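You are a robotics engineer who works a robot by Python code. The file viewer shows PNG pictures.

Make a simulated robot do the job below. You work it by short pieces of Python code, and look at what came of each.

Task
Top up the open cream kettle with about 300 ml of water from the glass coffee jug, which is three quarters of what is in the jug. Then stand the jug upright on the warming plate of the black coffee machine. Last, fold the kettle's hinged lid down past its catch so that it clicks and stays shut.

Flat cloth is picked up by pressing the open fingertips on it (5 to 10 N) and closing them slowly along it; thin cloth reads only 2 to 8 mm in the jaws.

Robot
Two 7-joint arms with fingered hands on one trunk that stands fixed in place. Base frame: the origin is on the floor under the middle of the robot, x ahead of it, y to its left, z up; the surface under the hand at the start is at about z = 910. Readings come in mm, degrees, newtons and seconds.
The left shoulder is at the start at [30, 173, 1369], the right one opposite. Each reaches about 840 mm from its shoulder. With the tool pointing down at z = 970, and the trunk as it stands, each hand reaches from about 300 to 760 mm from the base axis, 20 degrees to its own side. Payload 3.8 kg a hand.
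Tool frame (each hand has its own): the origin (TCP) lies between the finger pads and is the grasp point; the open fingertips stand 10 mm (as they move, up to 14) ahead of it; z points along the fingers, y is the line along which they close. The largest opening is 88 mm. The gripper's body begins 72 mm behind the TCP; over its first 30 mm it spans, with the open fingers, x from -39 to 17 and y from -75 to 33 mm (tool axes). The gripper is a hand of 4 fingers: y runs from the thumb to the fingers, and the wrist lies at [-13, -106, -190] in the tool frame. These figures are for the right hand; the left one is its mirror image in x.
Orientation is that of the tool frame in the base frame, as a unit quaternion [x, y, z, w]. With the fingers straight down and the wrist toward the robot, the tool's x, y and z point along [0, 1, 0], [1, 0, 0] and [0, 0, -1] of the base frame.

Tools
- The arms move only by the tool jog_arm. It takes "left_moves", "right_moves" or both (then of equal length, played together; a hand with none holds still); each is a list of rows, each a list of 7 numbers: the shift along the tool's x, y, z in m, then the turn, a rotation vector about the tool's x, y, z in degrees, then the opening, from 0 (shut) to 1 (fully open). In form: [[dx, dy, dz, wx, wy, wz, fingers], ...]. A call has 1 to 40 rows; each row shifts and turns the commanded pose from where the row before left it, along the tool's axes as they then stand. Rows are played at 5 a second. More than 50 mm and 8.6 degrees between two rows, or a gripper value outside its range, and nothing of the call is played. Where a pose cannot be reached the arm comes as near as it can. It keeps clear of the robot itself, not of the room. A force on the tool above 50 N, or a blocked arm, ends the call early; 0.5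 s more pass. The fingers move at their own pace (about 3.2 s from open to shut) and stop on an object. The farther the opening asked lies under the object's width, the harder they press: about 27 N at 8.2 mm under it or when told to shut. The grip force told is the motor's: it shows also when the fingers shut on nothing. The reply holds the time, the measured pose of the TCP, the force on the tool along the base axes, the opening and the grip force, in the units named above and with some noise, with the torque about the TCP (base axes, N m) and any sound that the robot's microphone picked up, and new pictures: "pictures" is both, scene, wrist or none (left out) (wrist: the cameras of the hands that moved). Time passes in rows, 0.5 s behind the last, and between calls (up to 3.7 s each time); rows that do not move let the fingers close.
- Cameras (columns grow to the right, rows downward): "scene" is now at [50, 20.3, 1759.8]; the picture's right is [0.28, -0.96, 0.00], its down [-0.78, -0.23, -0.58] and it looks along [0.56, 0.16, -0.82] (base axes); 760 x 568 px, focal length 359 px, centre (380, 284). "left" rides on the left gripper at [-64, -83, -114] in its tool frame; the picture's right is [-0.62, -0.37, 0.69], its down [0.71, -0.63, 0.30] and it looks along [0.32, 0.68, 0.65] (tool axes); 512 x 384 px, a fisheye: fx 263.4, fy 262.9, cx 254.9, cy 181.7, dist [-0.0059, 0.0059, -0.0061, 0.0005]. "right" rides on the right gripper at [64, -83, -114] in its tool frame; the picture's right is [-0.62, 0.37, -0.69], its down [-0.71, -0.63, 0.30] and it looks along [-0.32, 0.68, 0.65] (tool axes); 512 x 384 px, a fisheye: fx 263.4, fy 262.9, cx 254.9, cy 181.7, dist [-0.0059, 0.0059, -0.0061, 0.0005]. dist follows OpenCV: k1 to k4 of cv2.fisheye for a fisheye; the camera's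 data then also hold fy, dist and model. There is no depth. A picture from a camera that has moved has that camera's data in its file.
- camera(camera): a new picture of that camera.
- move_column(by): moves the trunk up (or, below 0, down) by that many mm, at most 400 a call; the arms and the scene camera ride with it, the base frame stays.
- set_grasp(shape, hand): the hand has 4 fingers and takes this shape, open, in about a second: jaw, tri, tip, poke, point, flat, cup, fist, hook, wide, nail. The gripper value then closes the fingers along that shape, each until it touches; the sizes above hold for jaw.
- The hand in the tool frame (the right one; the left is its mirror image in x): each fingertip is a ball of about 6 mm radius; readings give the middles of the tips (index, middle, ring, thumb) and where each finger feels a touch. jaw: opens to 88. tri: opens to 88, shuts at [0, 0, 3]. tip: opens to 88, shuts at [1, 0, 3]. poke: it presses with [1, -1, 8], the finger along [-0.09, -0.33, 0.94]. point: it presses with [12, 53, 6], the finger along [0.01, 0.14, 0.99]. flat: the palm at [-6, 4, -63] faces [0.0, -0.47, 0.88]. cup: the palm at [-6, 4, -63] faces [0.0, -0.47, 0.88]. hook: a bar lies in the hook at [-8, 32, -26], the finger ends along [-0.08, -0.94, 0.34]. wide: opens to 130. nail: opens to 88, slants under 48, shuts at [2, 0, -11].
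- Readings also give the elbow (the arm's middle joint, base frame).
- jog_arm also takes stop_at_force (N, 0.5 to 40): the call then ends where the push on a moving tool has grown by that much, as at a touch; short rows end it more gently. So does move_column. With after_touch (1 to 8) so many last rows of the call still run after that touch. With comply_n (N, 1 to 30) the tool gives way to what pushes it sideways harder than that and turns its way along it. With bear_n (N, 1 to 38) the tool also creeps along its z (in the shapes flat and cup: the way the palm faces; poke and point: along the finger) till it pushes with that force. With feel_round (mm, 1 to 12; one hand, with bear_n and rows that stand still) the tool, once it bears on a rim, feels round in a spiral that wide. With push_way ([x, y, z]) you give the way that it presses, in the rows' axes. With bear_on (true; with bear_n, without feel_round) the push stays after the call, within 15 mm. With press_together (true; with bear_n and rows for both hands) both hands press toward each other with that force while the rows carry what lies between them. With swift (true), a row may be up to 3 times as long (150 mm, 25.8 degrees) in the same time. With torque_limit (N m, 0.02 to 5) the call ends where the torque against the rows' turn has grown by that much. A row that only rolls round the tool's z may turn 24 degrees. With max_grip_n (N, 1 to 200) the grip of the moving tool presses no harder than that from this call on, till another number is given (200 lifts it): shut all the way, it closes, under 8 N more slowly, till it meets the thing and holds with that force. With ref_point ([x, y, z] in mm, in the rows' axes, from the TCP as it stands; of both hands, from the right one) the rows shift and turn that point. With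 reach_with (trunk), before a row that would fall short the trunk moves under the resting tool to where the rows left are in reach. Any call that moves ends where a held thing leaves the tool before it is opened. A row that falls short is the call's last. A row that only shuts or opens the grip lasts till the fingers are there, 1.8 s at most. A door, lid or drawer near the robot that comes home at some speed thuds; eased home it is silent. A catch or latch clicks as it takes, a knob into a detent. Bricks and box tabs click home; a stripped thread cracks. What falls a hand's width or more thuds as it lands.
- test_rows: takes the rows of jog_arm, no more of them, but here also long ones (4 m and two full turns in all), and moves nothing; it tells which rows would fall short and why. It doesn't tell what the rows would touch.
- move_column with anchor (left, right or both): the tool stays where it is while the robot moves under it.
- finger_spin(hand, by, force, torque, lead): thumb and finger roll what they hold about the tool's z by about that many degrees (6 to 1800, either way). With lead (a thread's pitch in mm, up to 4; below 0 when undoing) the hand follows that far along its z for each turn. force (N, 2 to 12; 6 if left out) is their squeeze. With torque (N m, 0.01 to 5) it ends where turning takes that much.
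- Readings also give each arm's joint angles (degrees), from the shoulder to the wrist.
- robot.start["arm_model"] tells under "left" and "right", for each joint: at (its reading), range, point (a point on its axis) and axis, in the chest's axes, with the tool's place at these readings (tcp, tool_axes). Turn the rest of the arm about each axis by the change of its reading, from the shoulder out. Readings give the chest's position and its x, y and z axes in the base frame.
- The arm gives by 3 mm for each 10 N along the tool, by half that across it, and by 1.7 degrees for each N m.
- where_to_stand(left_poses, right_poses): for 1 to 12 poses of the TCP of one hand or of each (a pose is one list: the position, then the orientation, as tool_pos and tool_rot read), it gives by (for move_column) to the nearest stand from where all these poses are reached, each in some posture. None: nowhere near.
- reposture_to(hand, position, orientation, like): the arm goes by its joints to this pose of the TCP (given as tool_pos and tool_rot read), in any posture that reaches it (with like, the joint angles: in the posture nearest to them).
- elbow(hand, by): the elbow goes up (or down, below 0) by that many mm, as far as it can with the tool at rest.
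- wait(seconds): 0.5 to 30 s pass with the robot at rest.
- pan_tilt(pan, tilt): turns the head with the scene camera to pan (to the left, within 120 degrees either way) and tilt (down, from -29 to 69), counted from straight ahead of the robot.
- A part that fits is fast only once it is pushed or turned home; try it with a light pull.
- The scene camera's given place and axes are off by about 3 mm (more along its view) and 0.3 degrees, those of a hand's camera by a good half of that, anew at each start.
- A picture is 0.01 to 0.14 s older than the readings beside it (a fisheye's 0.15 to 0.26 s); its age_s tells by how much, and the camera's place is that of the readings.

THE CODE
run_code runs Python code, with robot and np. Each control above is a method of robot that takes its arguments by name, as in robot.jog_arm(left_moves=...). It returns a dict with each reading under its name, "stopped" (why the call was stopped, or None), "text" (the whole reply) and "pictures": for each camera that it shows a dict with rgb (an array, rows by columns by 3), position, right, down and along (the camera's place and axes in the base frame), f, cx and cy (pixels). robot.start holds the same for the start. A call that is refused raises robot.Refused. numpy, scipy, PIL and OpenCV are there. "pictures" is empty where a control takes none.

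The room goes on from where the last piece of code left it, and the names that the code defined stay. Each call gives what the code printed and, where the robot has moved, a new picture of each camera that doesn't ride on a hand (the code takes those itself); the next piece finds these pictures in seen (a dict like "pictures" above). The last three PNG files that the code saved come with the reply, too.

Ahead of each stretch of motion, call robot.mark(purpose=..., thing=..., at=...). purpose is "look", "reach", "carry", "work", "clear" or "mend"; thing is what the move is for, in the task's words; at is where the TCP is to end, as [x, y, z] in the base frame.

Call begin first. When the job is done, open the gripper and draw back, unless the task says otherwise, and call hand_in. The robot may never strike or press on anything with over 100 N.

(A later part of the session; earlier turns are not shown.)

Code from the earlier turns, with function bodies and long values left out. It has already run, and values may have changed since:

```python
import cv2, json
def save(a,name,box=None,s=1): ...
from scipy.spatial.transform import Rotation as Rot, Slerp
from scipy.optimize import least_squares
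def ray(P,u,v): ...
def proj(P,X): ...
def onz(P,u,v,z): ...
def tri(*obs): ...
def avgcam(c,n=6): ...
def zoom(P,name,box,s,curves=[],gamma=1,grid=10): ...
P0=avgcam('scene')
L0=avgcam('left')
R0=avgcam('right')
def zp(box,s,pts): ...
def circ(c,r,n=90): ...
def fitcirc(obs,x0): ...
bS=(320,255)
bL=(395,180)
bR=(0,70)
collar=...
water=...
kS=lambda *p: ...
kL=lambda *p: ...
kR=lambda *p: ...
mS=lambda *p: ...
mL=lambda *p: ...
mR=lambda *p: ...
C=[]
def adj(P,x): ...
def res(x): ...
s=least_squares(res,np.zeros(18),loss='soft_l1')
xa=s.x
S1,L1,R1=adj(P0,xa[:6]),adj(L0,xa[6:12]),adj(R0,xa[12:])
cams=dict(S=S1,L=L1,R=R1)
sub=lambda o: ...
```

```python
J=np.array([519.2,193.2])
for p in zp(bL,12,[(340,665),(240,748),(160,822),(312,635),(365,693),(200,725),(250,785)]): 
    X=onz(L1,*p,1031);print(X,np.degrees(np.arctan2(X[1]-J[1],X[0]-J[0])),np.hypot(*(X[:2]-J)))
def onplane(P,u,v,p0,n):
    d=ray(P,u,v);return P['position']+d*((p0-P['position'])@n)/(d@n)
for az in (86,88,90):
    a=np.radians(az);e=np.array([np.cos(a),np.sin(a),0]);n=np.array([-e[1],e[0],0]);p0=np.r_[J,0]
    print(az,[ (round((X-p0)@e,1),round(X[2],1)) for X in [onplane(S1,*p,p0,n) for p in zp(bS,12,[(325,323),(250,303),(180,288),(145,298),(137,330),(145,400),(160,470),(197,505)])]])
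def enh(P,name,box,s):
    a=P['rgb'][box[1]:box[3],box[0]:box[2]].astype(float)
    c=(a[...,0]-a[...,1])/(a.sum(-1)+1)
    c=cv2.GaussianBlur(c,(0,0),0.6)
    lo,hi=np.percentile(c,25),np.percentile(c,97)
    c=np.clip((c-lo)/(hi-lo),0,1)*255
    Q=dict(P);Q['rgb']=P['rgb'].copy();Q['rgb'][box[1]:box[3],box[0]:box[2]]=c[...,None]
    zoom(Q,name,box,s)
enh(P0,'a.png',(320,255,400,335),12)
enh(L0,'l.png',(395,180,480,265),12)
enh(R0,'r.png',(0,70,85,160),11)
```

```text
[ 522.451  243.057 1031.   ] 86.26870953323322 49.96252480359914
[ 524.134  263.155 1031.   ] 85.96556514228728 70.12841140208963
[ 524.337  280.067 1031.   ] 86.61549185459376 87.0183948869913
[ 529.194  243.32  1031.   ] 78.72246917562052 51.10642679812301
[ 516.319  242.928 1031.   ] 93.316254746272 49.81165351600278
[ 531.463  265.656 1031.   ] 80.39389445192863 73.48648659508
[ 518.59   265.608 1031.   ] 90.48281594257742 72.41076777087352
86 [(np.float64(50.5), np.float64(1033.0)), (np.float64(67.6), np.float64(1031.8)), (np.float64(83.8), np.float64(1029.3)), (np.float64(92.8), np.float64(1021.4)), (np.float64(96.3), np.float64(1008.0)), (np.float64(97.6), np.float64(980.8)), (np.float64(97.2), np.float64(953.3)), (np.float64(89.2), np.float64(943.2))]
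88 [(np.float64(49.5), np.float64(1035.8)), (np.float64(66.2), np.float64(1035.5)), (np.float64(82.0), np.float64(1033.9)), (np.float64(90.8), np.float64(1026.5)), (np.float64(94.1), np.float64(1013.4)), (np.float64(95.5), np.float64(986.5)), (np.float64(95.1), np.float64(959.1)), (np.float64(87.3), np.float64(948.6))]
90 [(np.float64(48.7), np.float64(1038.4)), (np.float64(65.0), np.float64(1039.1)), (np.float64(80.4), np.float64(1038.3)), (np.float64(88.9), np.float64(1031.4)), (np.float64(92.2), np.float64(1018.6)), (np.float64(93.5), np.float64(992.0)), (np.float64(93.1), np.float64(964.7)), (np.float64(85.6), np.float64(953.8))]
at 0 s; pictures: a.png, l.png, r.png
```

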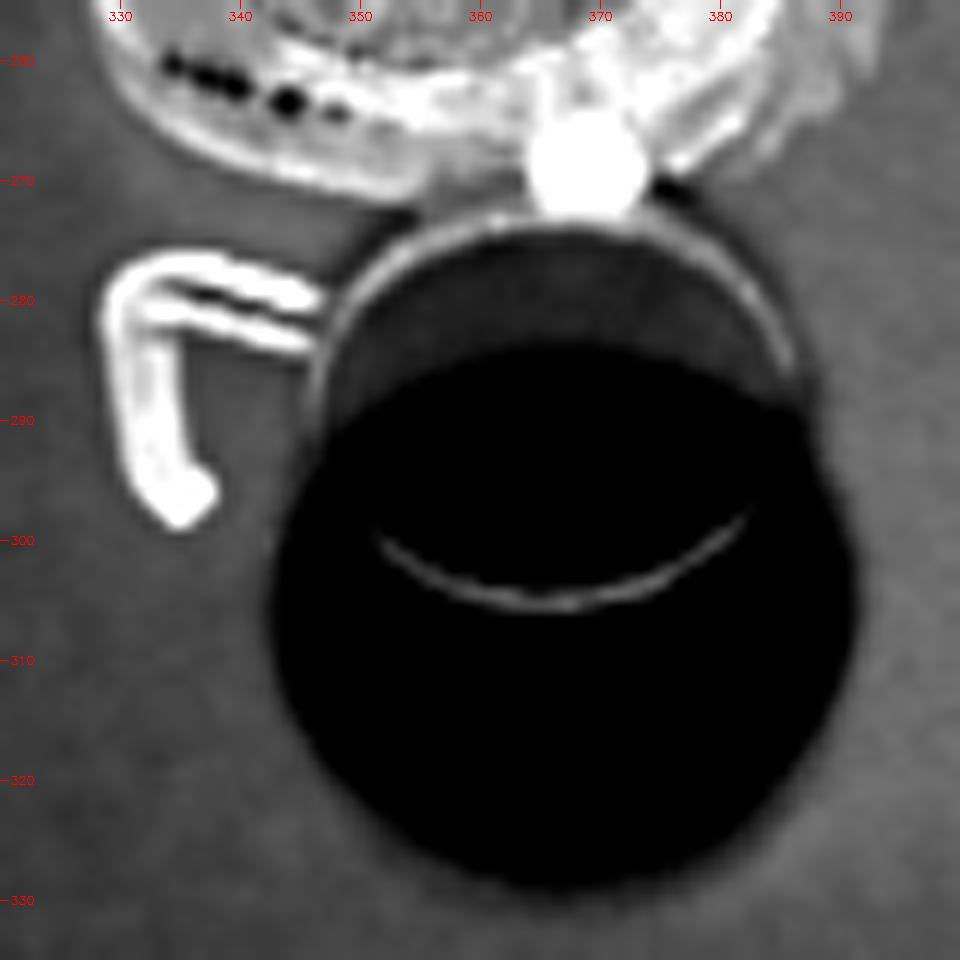

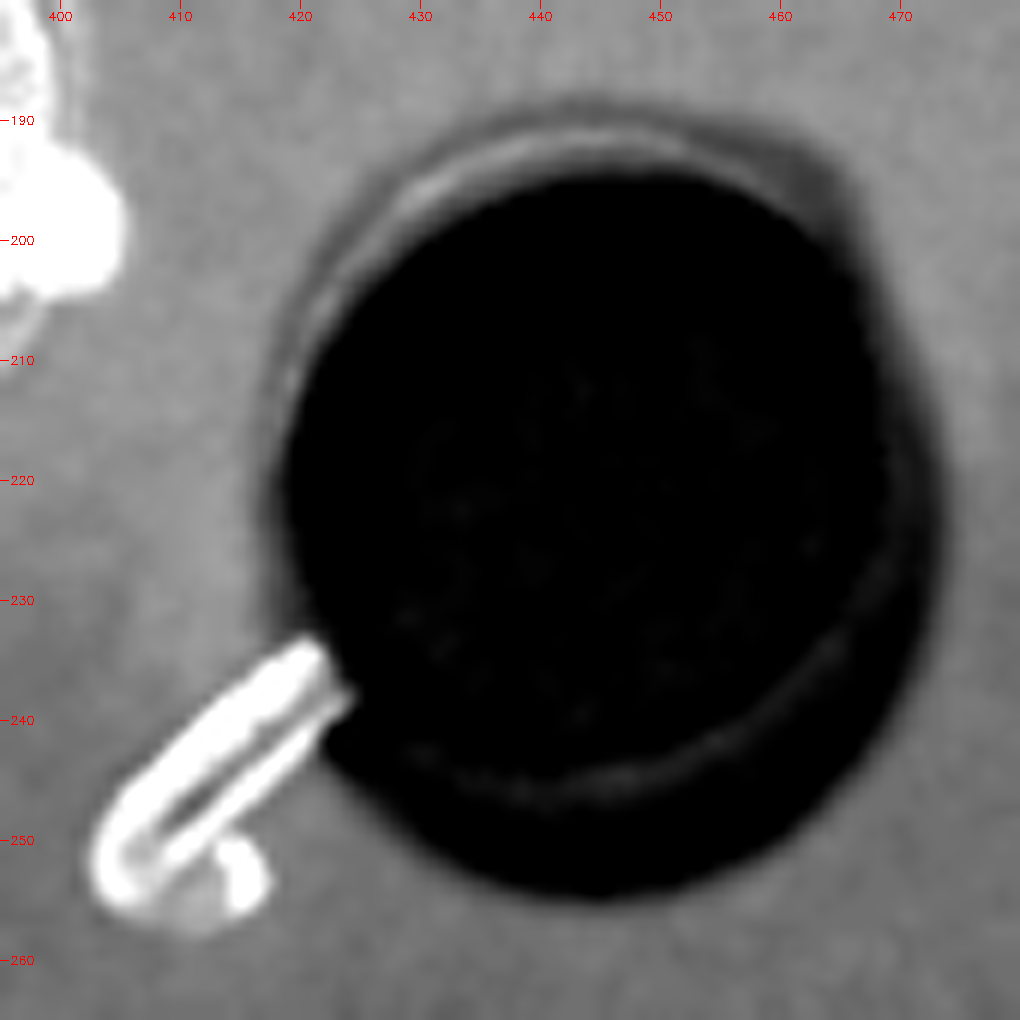

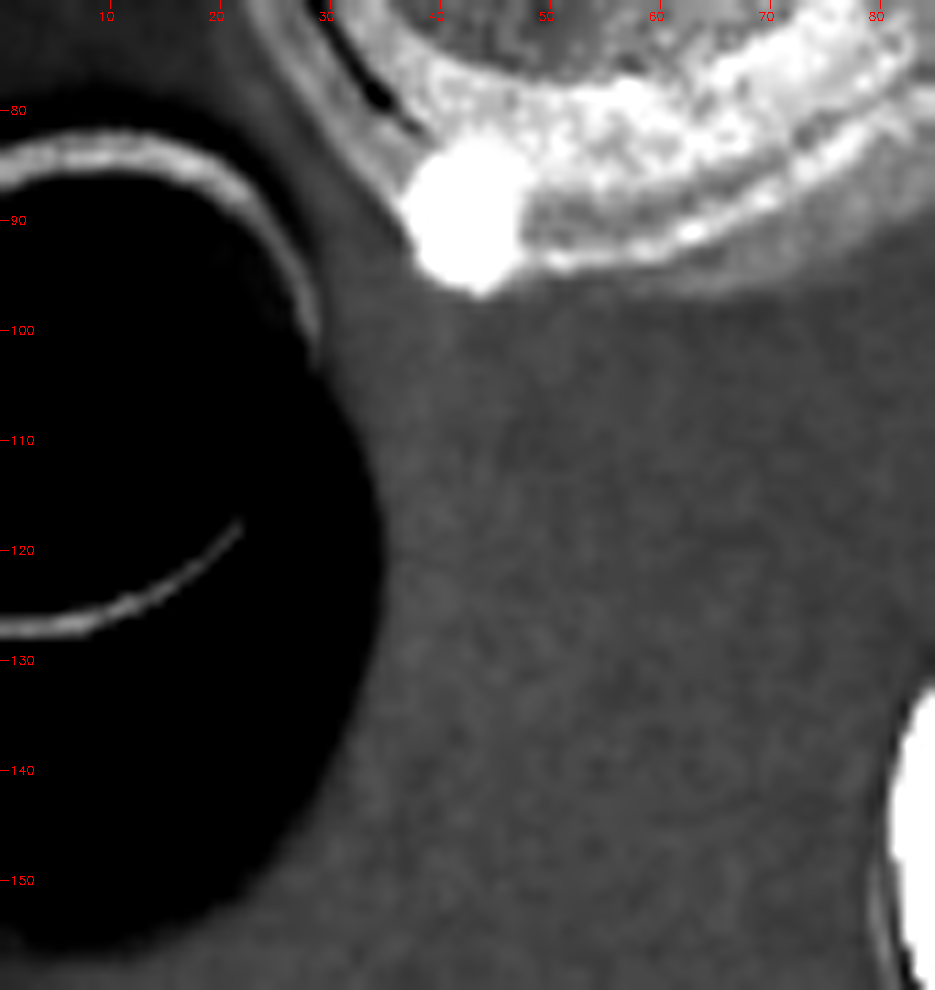

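```python
robot.mark(purpose='reach',thing='glass coffee jug',at=[520,260,1000])
r=robot.set_grasp(shape='hook',hand='left');print(r['text'])
Lh=avgcam('left',3);Sh=avgcam('scene',3)
zoom(Lh,'l.png',(0,0,512,384),2,gamma=0.6,grid=50)
zoom(Sh,'a.png',(220,50,340,170),8,gamma=0.5)
zoom(P0,'b.png',(220,50,340,170),8,gamma=0.5)
```

```text
t: 1.6
left_tool_pos: [506.6, 297.7, 1420.6]
left_tool_rot: [0.707, 0.707, 0.0, -0.001]
left_force: [0.7, 1.0, -0.6]
left_ft_torque: [-0.01, -0.02, -0.02]
left_opening: 40.1
left_grip_force: 0.2
left_shape: hook
left_fingertips: [[-7.6, 29.1, -13.5], [8.9, 33.4, -7.9], [24.3, 29.6, -10.6], [-39.3, 41.9, -35.2]]
left_joint angles: [6.5, 7.1, -0.4, 97.5, -19.3, 36.9, -2.2]
left_elbow: [108.1, 291.1, 1663.5]
right_tool_pos: [468.8, -160.8, 1395.5]
right_tool_rot: [0.707, 0.707, 0.0, 0.0]
right_force: [0.1, 0.0, -0.6]
right_ft_torque: [-0.03, 0.01, -0.01]
right_opening: 87.9
right_grip_force: 0.0
right_shape: jaw
right_fingertips: [[5.0, 48.6, 1.5], [-9.3, 50.0, 3.4], [-22.6, 50.7, -0.3], [-0.2, -49.8, 1.6]]
right_joint angles: [5.7, 5.3, 19.5, 114.2, -47.9, 35.6, 40.2]
right_elbow: [93.5, -277.3, 1668.7]
trunk travel left (down, up): [-376.0, 214.0]
chest position: [-0.0, -0.7, 1369.3]
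chest axes: [[1.0, 0.0, -0.0002], [0.0, 1.0, 0.0], [0.0002, 0.0, 1.0]]
head pan, tilt: [16.2, 54.7]
at 2 s; pictures: scene, l.png, a.png, b.png
```

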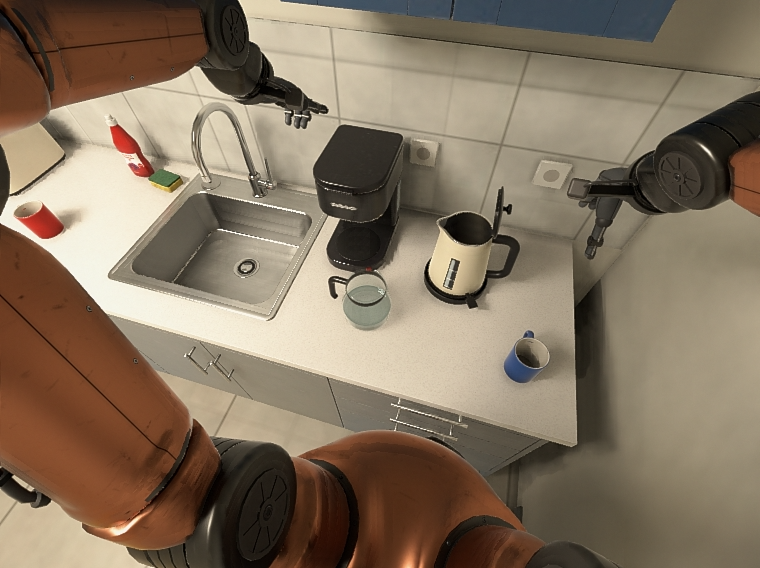

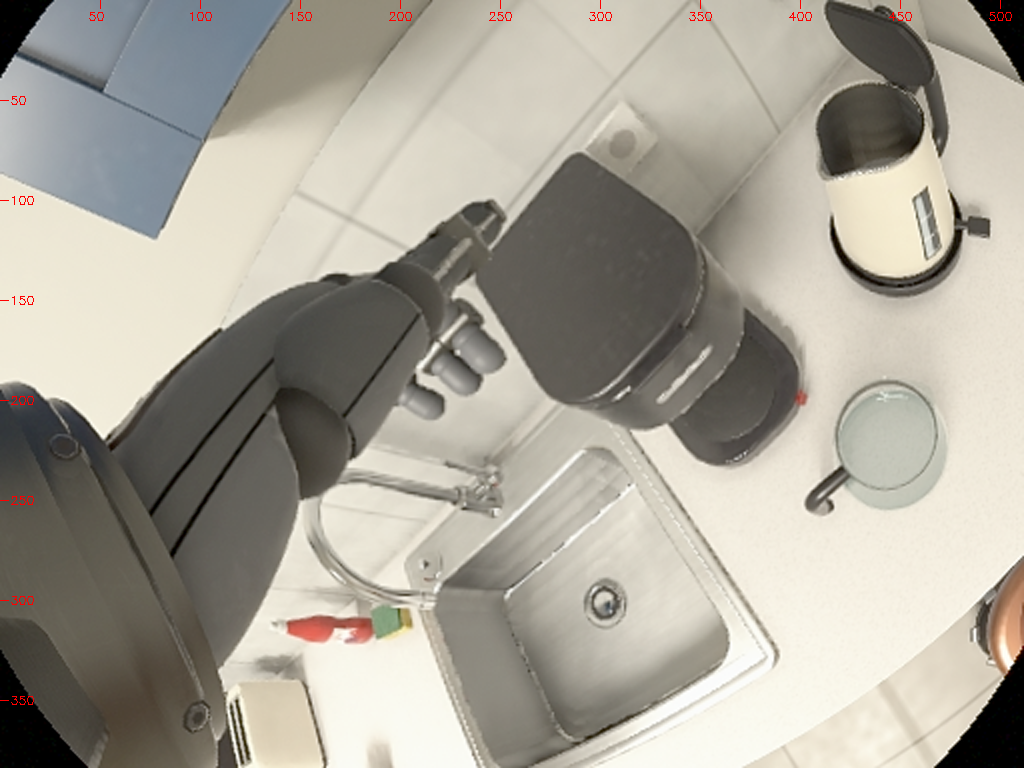

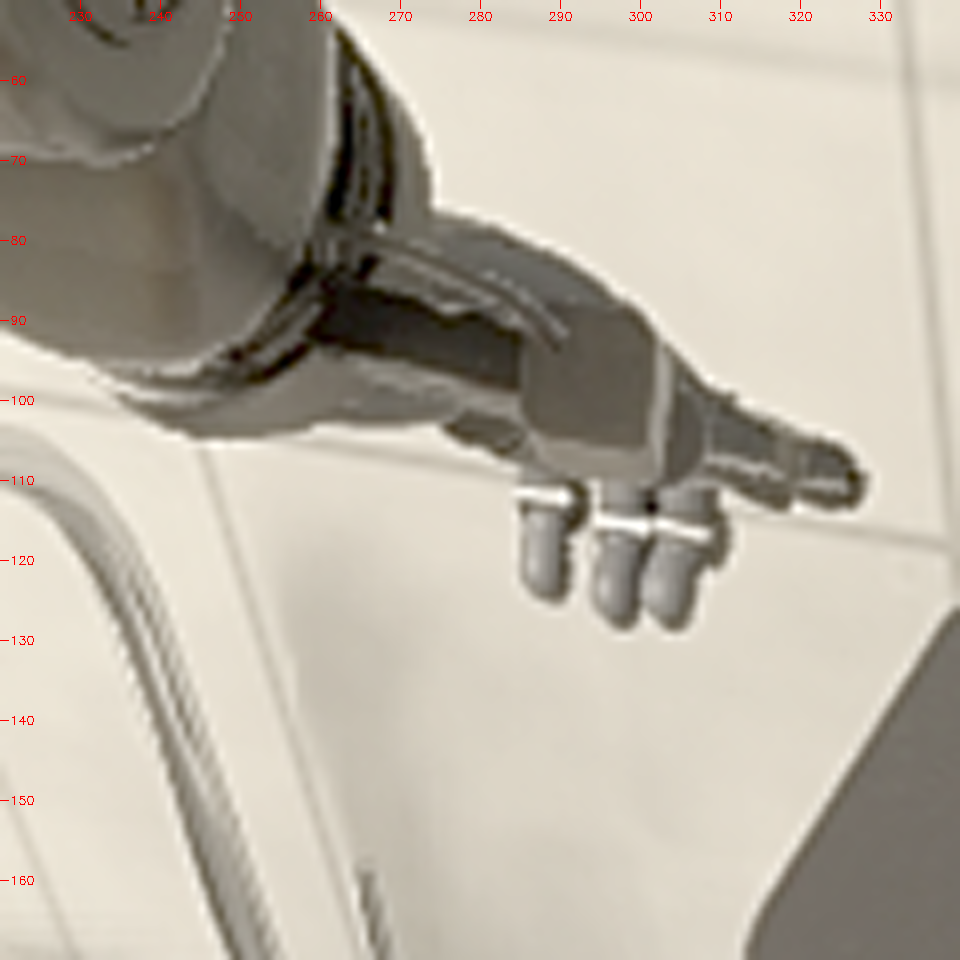

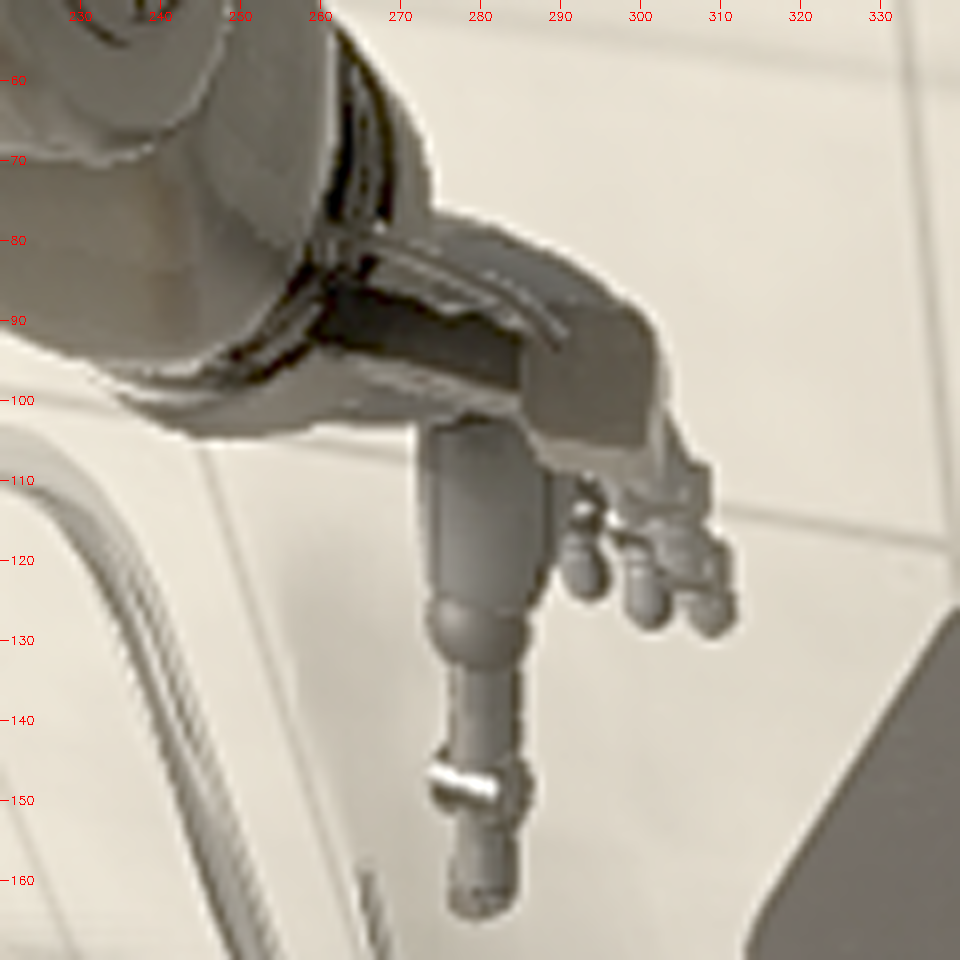

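```python
last=r
def pose(r,h='left'): return np.array(r[h+'_tool_pos'],float),Rot.from_quat(r[h+'_tool_rot']).as_matrix()
def totool(X,r,h='left'):
    p,R=pose(r,h);return (X-p)@R
pv=np.array([0,.882,.471]);nv=np.array([0,-.471,.882]);palm=np.array([0,4,-63.])
def pn(t): return np.array([t[0],(t-palm)@pv,(t-palm)@nv])
# thumb joints in jaw shape
for nm,s_,l_ in [('mcp',(479,632),(487,540)),('ip',(480,785),(590,588)),('tip',(482,885),(630,606))]:
    X,e=tri((S1,*zp((220,50),8,[s_])[0]),(L1,l_[0]/2,l_[1]/2));print(nm,totool(X,r),e)
X,e=tri((S1,*zp((220,50),8,[(765,460)])[0]),(L1,462/2,243/2));print('hook ip',totool(X,r),pn(totool(X,r)),e)
for nm,l_ in [('cmc',(305,442)),('mcp',(400,305))]:
    d=ray(L1,l_[0]/2,l_[1]/2)
    for t in (80,90,100,110,120,130): print(nm,t,totool(L1['position']+d*t,r),pn(totool(L1['position']+d*t,r)))
print('faucet',tri((S1,258,193),(L1,246,250)),tri((S1,207,181),(L1,216,301)),tri((S1,218,105),(L1,157,256)))
print('counter edge',onz(S1,107,315,912),onz(S1,577,445,912),onz(S1,272,320,912),onz(S1,330,200,912))
# machine overhang
print(tri((S1,*mS((606,372))[0]),(R1,*mR((918,103))[0])))
for p in mR((730,168),(640,195),(560,228)): print(onplane(R1,*p,np.array([0,196,0]),np.array([0,1,0])))
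for p in mS((240,622),(300,636)): print(onplane(S1,*p,np.array([645,196,0]),np.array([1,0,0])))
for p in mL((680,710),(620,775)): print(onplane(L1,*p,np.array([645,196,0]),np.array([1,0,0])))
print(tri((S1,*mS((315,478))[0]),(L1,*mL((618,545))[0])))
```

```text
mcp [ -8.184 -41.359 -46.336] [[0.7, 0.5], [-2.6, 1.5]]
ip [ -8.66  -52.844 -23.203] [[1.0, 0.4], [-2.7, 2.4]]
tip [ -4.786 -55.619  -3.385] [[0.5, 0.2], [-1.2, 1.2]]
hook ip [-40.919  12.887 -54.913] [-40.919  11.648   2.947] [[-0.0, 0.1], [-0.4, -0.2]]
cmc 80 [-14.62  -32.473 -83.506] [-14.62  -41.828  -0.907]
cmc 90 [ -8.291 -25.718 -79.723] [ -8.291 -34.087  -0.752]
cmc 100 [ -1.963 -18.962 -75.939] [ -1.963 -26.347  -0.597]
cmc 110 [  4.366 -12.207 -72.155] [  4.366 -18.607  -0.442]
cmc 120 [ 10.694  -5.451 -68.372] [ 10.694 -10.866  -0.287]
cmc 130 [ 17.022   1.304 -64.588] [17.022 -3.126 -0.131]
mcp 80 [-36.239 -21.515 -77.259] [-36.239 -29.221  -0.559]
mcp 90 [-32.613 -13.39  -72.695] [-32.613 -19.904  -0.36 ]
mcp 100 [-28.987  -5.265 -68.131] [-28.987 -10.588  -0.161]
mcp 110 [-25.361   2.86  -63.566] [-25.361  -1.272   0.037]
mcp 120 [-21.735  10.986 -59.002] [-21.735   8.044   0.236]
mcp 130 [-18.11   19.111 -54.438] [-18.11   17.361   0.435]
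faucet (array([932.337, 752.242, 851.662]), [[1.1, 0.4], [-0.9, 0.7]]) (array([ 687.545,  707.281, 1109.651]), [[-0.2, -0.2], [0.3, -0.1]]) (array([ 728.942,  611.474, 1313.333]), [[0.3, 1.3], [-1.3, -0.5]])
counter edge [312.565 869.944 912.   ] [ 329.648 -349.141  912.   ] [425.336 432.935 912.   ] [912.518 453.15  912.   ]
(array([ 865.787,  195.833, 1115.381]), [[0.8, -3.9], [-3.5, 2.9]])
[ 788.561  196.    1118.546]
[ 750.271  196.    1120.598]
[ 719.727  196.    1118.823]
[ 645.    298.7  1118.95]
[ 645.     272.319 1118.293]
[ 645.     282.834 1119.563]
[ 645.     312.08  1117.618]
(array([ 641.035,  255.959, 1211.812]), [[0.9, -0.7], [0.2, 1.8]])
at 2 s; pictures: none, as the robot has not moved
```

```python
from scipy.interpolate import CubicSpline, PchipInterpolator
def T(p,R):
    M=np.eye(4);M[:3,:3]=R;M[:3,3]=p;return M
def Rz(a): return Rot.from_euler('z',a,degrees=True).as_matrix()
def Ry(a): return Rot.from_euler('y',a,degrees=True).as_matrix()
def Rx(a): return Rot.from_euler('x',a,degrees=True).as_matrix()
inv=np.linalg.inv
def grasp_T(pb=12,nb=7,h=94,rb=97):
    # tool pose in jug frame (X to spout, Z up)
    A=np.array([[1,0,0],pv,nv]).T  # tool coords of x,p,n
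    B=np.array([[0,0,-1],[0,1,0],[1,0,0]]).T
    R=Rot.from_matrix(B@A.T).as_matrix()
    bar=palm+pb*pv+nb*nv
    return T(np.array([-rb,0,h])-R@bar,R)
TJ0=T([519.2,193.2,911],Rz(86.2-180))
cmd={'left':T(*pose(r,'left')),'right':T(*pose(r,'right'))}
def rows_from(M0,Ms,g):
    rows=[];gs=g if hasattr(g,'__len__') else [g]*len(Ms)
    for M,gg in zip(Ms,gs):
        D=inv(M0)@M
        rows.append([float(v) for v in [*(D[:3,3]/1000),*Rot.from_matrix(D[:3,:3]).as_rotvec(degrees=True),gg]]);M0=M
    return rows
def ease(n): 
    t=np.arange(1,n+1)/n;return t*t*(3-2*t)
def lerp(A,B,s,sr=None):
    sr=s if sr is None else sr
    w=Rot.from_matrix(A[:3,:3].T@B[:3,:3]).as_rotvec()
    return T(A[:3,3]*(1-s)+B[:3,3]*s,A[:3,:3]@Rot.from_rotvec(w*sr).as_matrix())
def chk(rows):
    a=np.array(rows);return len(a),np.linalg.norm(a[:,:3],axis=1).max()*1000,np.linalg.norm(a[:,3:6],axis=1).max()
def show(r,h='left'):
    print('t',r['t'],'stopped',r['stopped'])
    for l in r['text'].split('\n'):
        o='right' if h=='left' else 'left'
        if not l.startswith((o+'_','chest axes','head','trunk travel','t:')): print('  ',l)
def play(h,Ms,g,quiet=False,**kw):
    global last
    rows=rows_from(cmd[h],Ms,g)
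    r=robot.jog_arm(**{h+'_moves':rows},**kw);last=r
    cmd[h]=Ms[-1].copy() if not r['stopped'] else T(*pose(r,h))
    if not quiet: show(r,h)
    return r
def test(h,Ms,g=1,M0=None):
    print(robot.test_rows(**{h+'_moves':rows_from(cmd[h] if M0 is None else M0,Ms,g)})['text'])
G=grasp_T();print(TJ0@G, np.linalg.det(G[:3,:3]))
pre=TJ0@grasp_T(pb=16,nb=62)
lipJ=np.array([58,0,133.])
def jug_at_lip(lip,az,tilt):
    R=Rz(az)@Ry(tilt);return T(np.array(lip)-R@lipJ,R)
for az in(-55,):
    seq=[pre,TJ0@G,T([540,170,1050],Rz(-80))@G]+[jug_at_lip([680,5,1165],az,t)@G for t in(35,60,80,95,60,30)]+[T([560,200,1000],Rz(-60))@G,T([560,285,965],Rz(-45))@G,T([719,285,965],Rz(-45))@G]
    for M in seq:print(M[:3,3],(M@[13,-106,-190,1])[:3])
    test('left',seq)
```

```text
[[   0.       0.911    0.412  536.403]
 [   0.       0.412   -0.911  238.702]
 [  -1.       0.       0.    1005.   ]
 [   0.       0.       0.       1.   ]] 1.0
[ 536.057  293.84  1005.   ] [361.254 423.378 992.   ]
[ 536.403  238.702 1005.   ] [361.6  368.24 992.  ]
[ 545.853  218.292 1144.   ] [ 345.196  302.394 1131.   ]
[ 629.641  101.589 1193.016] [ 420.171   81.687 1249.859]
[ 642.237   83.601 1236.036] [ 452.126   36.05  1331.44 ]
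[ 659.148   59.448 1261.182] [ 490.178  -18.294 1374.805]
[ 674.532   37.477 1272.544] [ 523.079  -65.281 1390.897]
[ 642.237   83.601 1236.036] [ 452.126   36.05  1331.44 ]
[ 628.476  103.252 1183.496] [ 416.391   87.085 1231.072]
[ 548.983  247.382 1094.   ] [ 331.663  257.783 1081.   ]
[ 537.095  327.916 1059.   ] [ 324.488  281.716 1046.   ]
[ 696.095  327.916 1059.   ] [ 483.488  281.716 1046.   ]
every row is in reach
left fingertips at the last pose, as now bent (base frame): [[691.0, 358.0, 1067.0], [697.0, 361.0, 1051.0], [694.0, 359.0, 1036.0], [674.0, 377.0, 1100.0]]
at 2 s; pictures: scene
```

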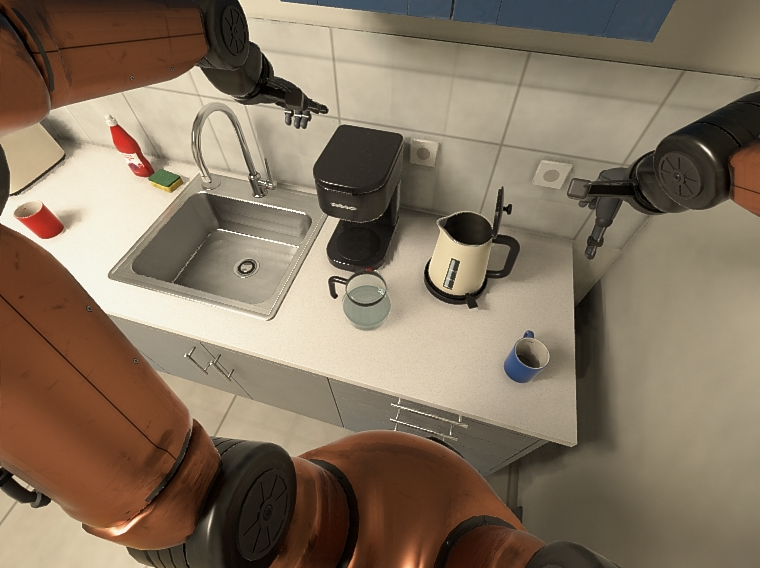

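```python
from math import comb
def bez(P,s):
    n=len(P)-1;return sum(comb(n,i)*s**i*(1-s)**(n-i)*np.array(p,float) for i,p in enumerate(P))
A=cmd['left'];pre=TJ0@grasp_T(pb=16,nb=66)
Ms=[]
for s_ in ease(20):
    M=lerp(A,pre,s_,min(1,s_*1.12));M[:3,3]=bez([A[:3,3],[510,335,1250],[538,365,1020],pre[:3,3]],s_);Ms.append(M)
print(chk(rows_from(A,Ms,1)));test('left',Ms)
robot.mark(purpose='reach',thing='glass coffee jug',at=(TJ0@G)[:3,3].tolist())
r=play('left',Ms,1)
rpre=r
L2=adj(avgcam('left',4),np.zeros(6));S2=adj(avgcam('scene',3),xa[:6])
def xf(M,X): return np.atleast_2d(X)@M[:3,:3].T+M[:3,3]
hp=np.array([(50.5,1033),(67.6,1031.8),(83.8,1029.3),(92.8,1021.4),(96.3,1008),(97.6,980.8),(97.2,953.3),(89.2,943.2)])
hJ=np.c_[-hp[:,0],0*hp[:,0],hp[:,1]-911];hJ=CubicSpline(np.arange(8),hJ)(np.linspace(0,7,50))
def jugcurves(M): return [xf(M,circ([0,0,121],49)),xf(M,hJ),xf(M,circ([0,0,0],55)),xf(M,lipJ)]
zoom(L2,'l.png',(0,0,512,384),2.5,jugcurves(TJ0),gamma=0.7,grid=50)
zoom(S2,'a.png',(240,230,410,380),6,jugcurves(TJ0),gamma=0.6)
```

```text
(20, np.float64(38.831248216382775), np.float64(7.75529824260645))
every row is in reach
left fingertips at the last pose, as now bent (base frame): [[557.0, 320.0, 1013.0], [563.0, 317.0, 997.0], [559.0, 319.0, 982.0], [560.0, 346.0, 1046.0]]
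t 5.9 stopped None
   left_tool_pos: [535.7, 297.0, 1006.9]
   left_tool_rot: [0.384, 0.592, -0.384, 0.595]
   left_force: [1.0, 0.8, -0.4]
   left_ft_torque: [0.01, 0.01, 0.01]
   left_opening: 39.8
   left_grip_force: 0.0
   left_shape: hook
   left_fingertips: [[-6.7, 27.0, -13.7], [8.9, 31.3, -8.3], [24.7, 27.1, -12.4], [-41.8, 41.7, -34.9]]
   left_joint angles: [68.1, 94.0, 36.1, 64.9, 61.4, 52.3, -75.4]
   left_elbow: [165.7, 426.0, 1218.7]
   left joints allow a turn about the tool's z of: [30.0, -120.0]
   chest position: [-0.0, -0.6, 1369.4]
at 6 s; pictures: scene, l.png, a.png
```

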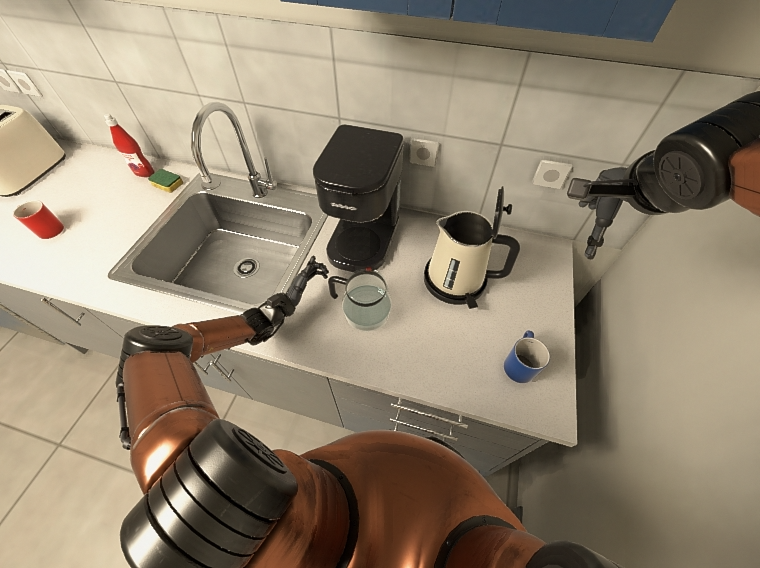

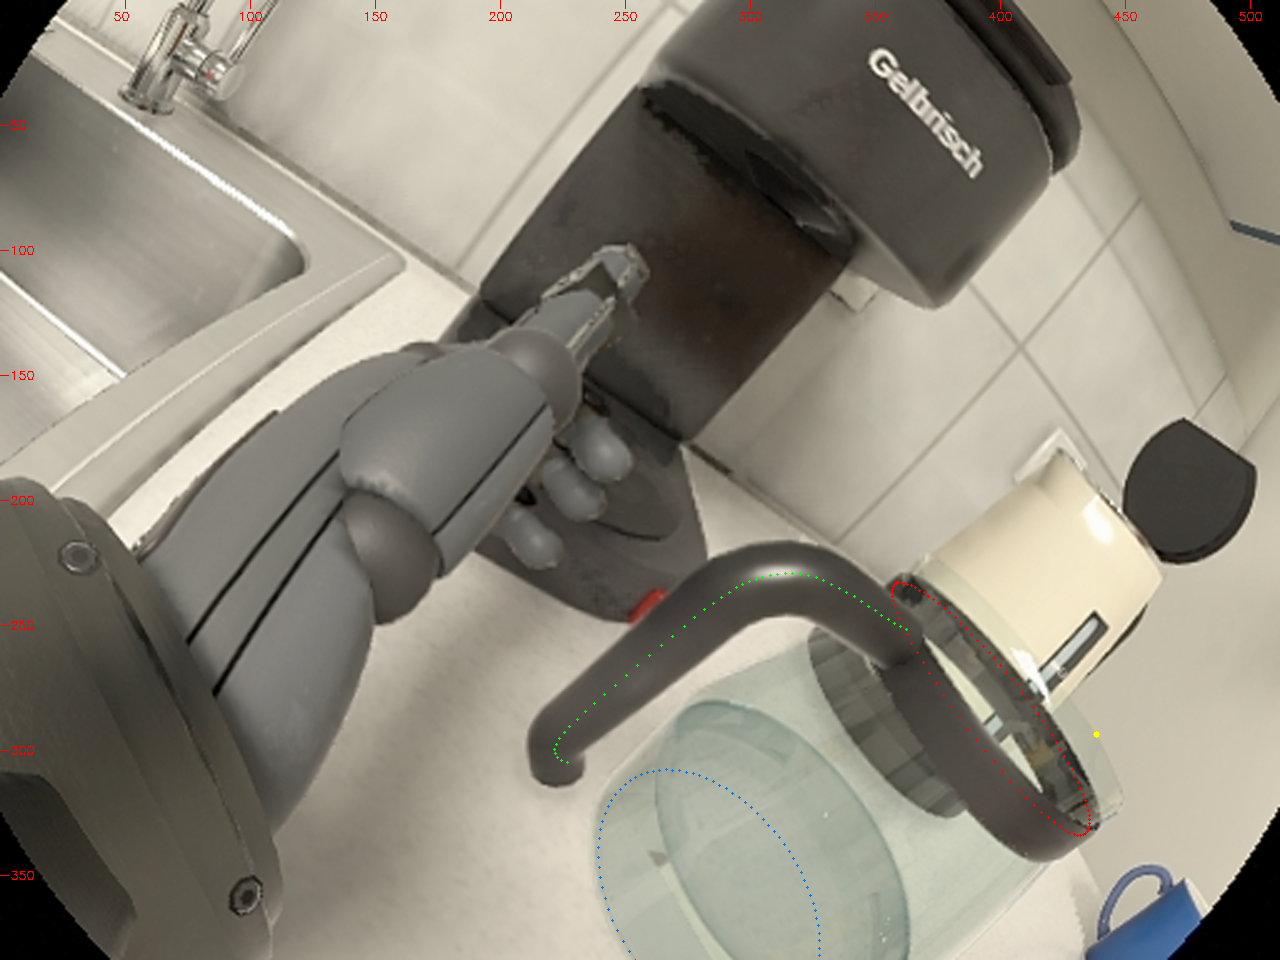

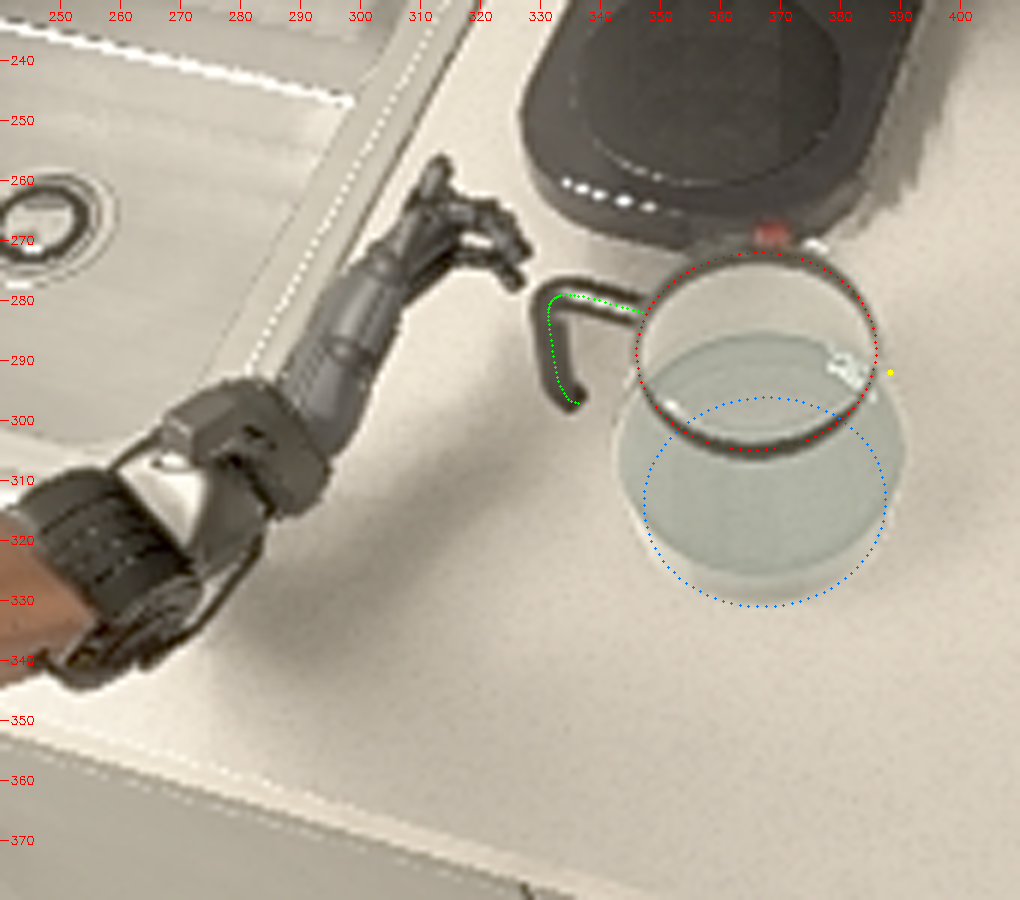

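```python
print(L2['position'])
zoom(L2,'l.png',(200,200,470,384),5,gamma=1.2)
def enh2(P,name,box,s,lo=15,hi=85,curves=[]):
    a=P['rgb'][box[1]:box[3],box[0]:box[2]].astype(float)
    c=(a[...,0]-a[...,1])/(a.sum(-1)+30)
    c=cv2.GaussianBlur(c,(0,0),0.6)
    lo,hi=np.percentile(c,lo),np.percentile(c,hi)
    c=np.clip((c-lo)/(hi-lo),0,1)*255
    Q=dict(P);Q['rgb']=P['rgb'].copy();Q['rgb'][box[1]:box[3],box[0]:box[2]]=c[...,None]
    zoom(Q,name,box,s,curves)
enh2(L2,'b.png',(200,200,470,384),5,5,90)
zoom(L2,'a.png',(230,10,400,140),7,gamma=0.45)
```

```text
[ 411.8  366.1 1070.4]
at 6 s; pictures: l.png, b.png, a.png
```

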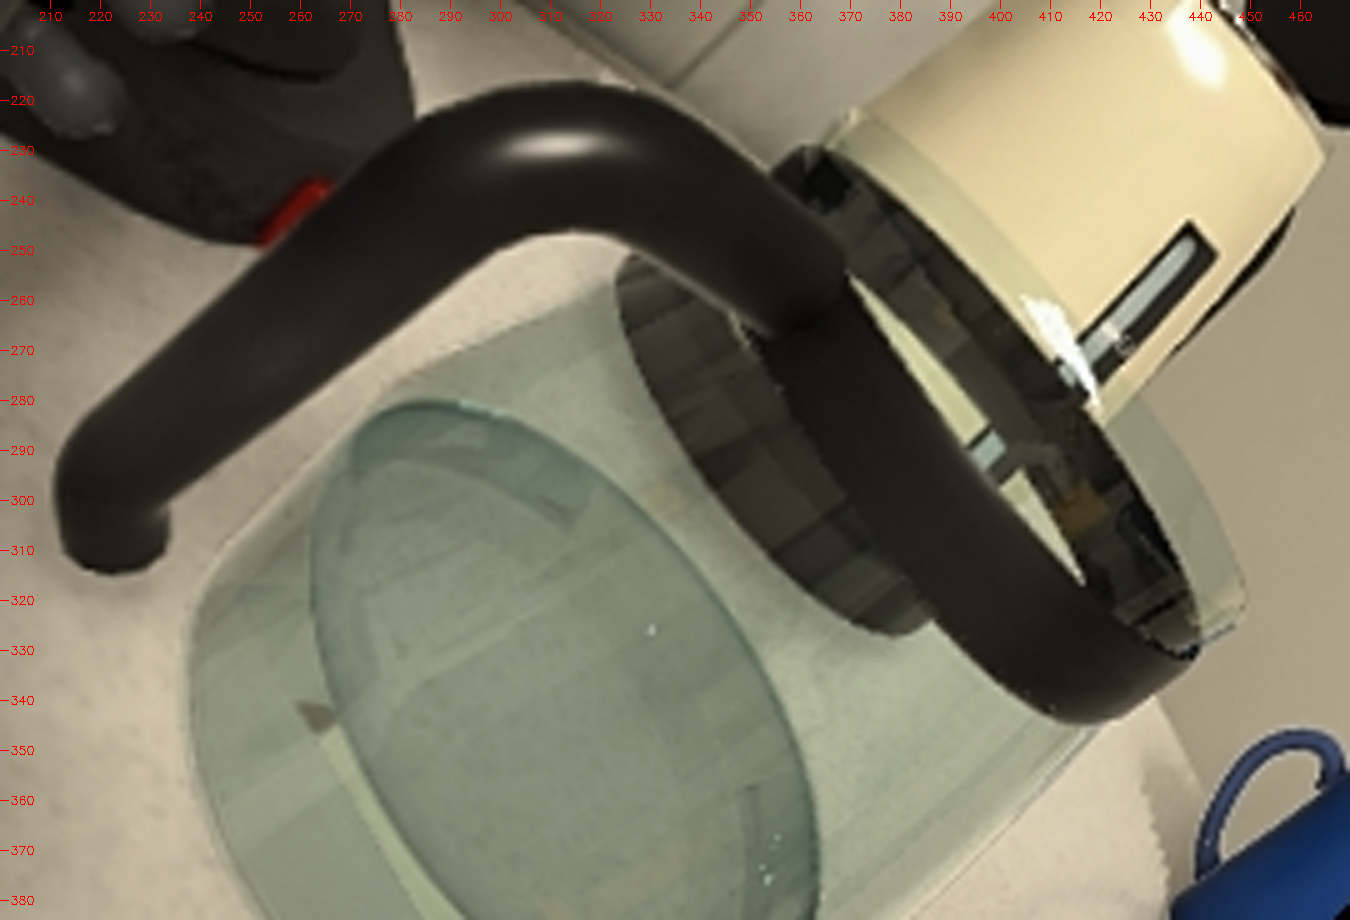

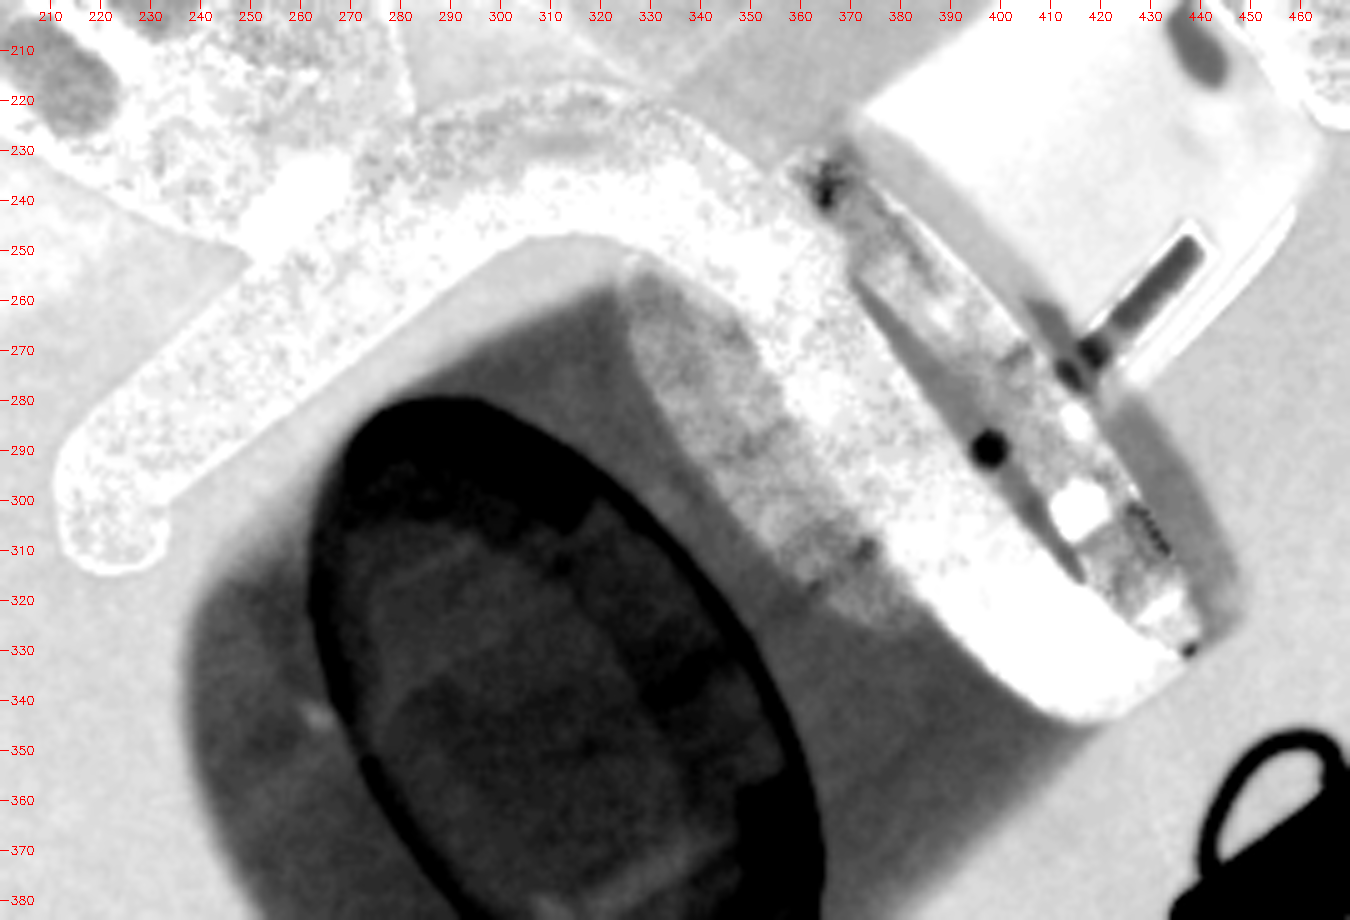

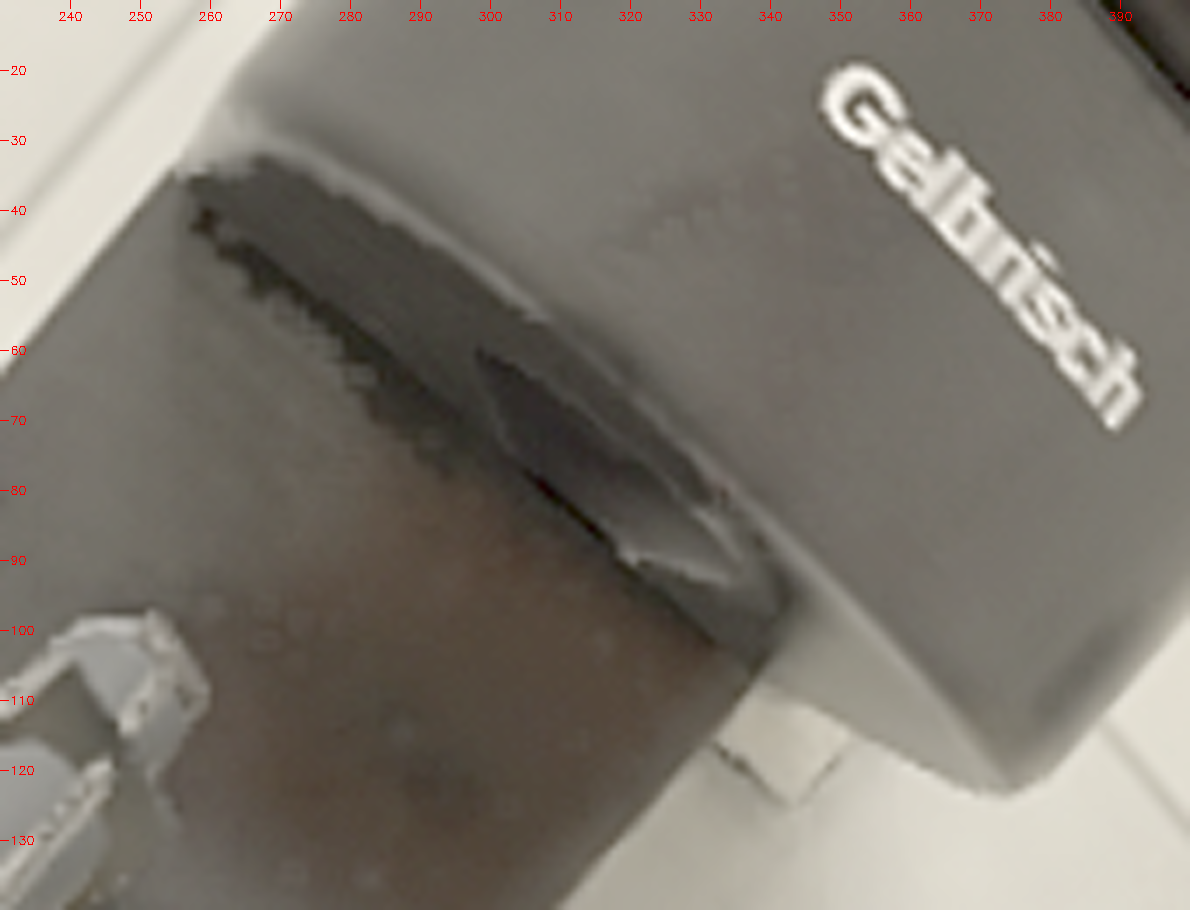

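```python
jz=lambda *p:zp((200,200),5,p)
ctop=jz((830,157),(900,210),(1000,305),(1100,420),(1170,535),(1200,625),(1185,657),(1130,625),(1040,540),(960,440),(870,310))
cbot=jz((1090,724),(1040,712),(980,667),(935,620),(870,530),(800,420),(765,350))
print('ctop',fitcirc([(L2,ctop),(L1,collar[1][1])],[519,193,1034,49]))
def axis_dist(P,u,v,c):
    d=ray(P,u,v);p=P['position'];t=((c-p[:2])@d[:2])/(d[:2]@d[:2]);X=p+t*d;return round(np.hypot(*(X[:2]-c)),1),round(X[2],1)
def fitcirc_c(P,pts,c,x0):
    s=least_squares(lambda x:[np.min(np.linalg.norm(proj(P,circ([*c,x[0]],x[1],3000))-p,axis=1)) for p in pts],x0,diff_step=1e-4);return s.x,np.round(s.fun,1)
c=np.array([519.2,193.2])
print(fitcirc_c(L2,ctop,c,[1034,49]),fitcirc_c(L2,cbot,c,[1020,49]))
print('rim',fitcirc_c(L2,jz((855,108),(900,140),(1245,595),(1225,530),(1232,628)),c,[1043,50]))
print('water',fitcirc_c(L2,jz((430,400),(360,430),(312,560),(340,720),(440,890),(600,480),(740,640),(818,860)),c,[955,62]))
print('bottom',fitcirc_c(L2,jz((187,660),(195,760),(225,850),(260,912)),c,[915,58]))
for p in jz((215,555),(280,490),(345,425),(400,380),(500,332),(612,283),(1095,728),(1000,822),(900,915)): print(axis_dist(L2,*p,c))
# silhouette envelope -> radius at each height
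sil=jz((187,660),(195,760),(225,850),(200,590),(215,555),(245,522),(280,490),(310,458),(345,425),(370,400),(400,380),(450,355),(500,332),(560,305),(612,283),(1095,728),(1050,772),(1000,822),(950,868),(900,915))
for z in range(911,1030,8): print(z,round(min(np.hypot(*(onz(L2,*p,z)[:2]-c)) for p in sil[:15]),1),round(min(np.hypot(*(onz(L2,*p,z)[:2]-c)) for p in sil[15:]),1))
for p in zp((230,10),7,[(477,350),(512,460),(625,562),(737,582)]): print('cone',axis_dist(L2,*p,np.array([719,284.6])))
Lr=L2
print('kettle spout',tri((S1,*kS((155,325))[0]),(R1,*kR((340,92))[0]),(L2,1060/2.5,450/2.5)))
print('red',tri((S1,*C[0]['S']),(R1,*C[0]['R']),(L1,*C[0]['L']),(L2,647/2.5,606/2.5)))
```

```text
ctop (array([ 517.129,  193.148, 1035.816,   48.609]), array([ 0.3, -4.8, -3.6,  5.2,  2.7, -0.8, -0.8, -1.2,  0.9,  0.9,  1.2,  1.5,  0.4, -1. , -0.4,  1.8, -1.2, -1.1,  0.2]))
(array([1035.482,   49.183]), array([0.9, 1.5, 0.5, 1. , 1. , 0.5, 0.5, 0.4, 0.2, 0.1, 0.2])) (array([1020.812,   50.394]), array([0.4, 1. , 1.2, 1. , 0.4, 1.1, 1.6]))
rim (array([1043.605,   51.185]), array([0.3, 0.5, 0.2, 1.1, 0.1]))
water (array([949.017,  62.438]), array([1.1, 0.1, 0.5, 0.1, 0. , 0.8, 0.9, 0.5]))
bottom (array([916.499,  60.856]), array([0.1, 0.1, 0.1, 0.1]))
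(np.float64(60.9), np.float64(905.9))
(np.float64(63.1), np.float64(928.0))
(np.float64(64.8), np.float64(947.8))
(np.float64(64.7), np.float64(961.7))
(np.float64(60.0), np.float64(980.4))
(np.float64(54.2), np.float64(999.5))
(np.float64(50.1), np.float64(1018.6))
(np.float64(54.5), np.float64(1000.3))
(np.float64(59.7), np.float64(980.9))
911 55.8 163.2
919 62.5 147.2
927 63.1 131.5
935 63.8 116.2
943 64.7 101.7
951 65.0 88.2
959 64.9 76.3
967 63.1 66.9
975 61.2 61.1
983 60.2 59.8
991 57.0 56.8
999 54.2 54.6
1007 58.0 52.8
1015 69.1 51.9
1023 84.6 52.8
cone (np.float64(30.2), np.float64(1113.4))
cone (np.float64(13.7), np.float64(1102.5))
cone (np.float64(11.9), np.float64(1101.6))
cone (np.float64(28.3), np.float64(1111.6))
kettle spout (array([ 699.778,   64.588, 1121.941]), [[-0.5, 0.3], [0.6, 0.1], [0.2, -0.3]])
red (array([646.384, 229.825, 929.63 ]), [[-0.2, 1.2], [0.4, 0.1], [-1.2, 0.2], [1.7, -0.5]])
at 6 s; pictures: none, as the robot has not moved
```

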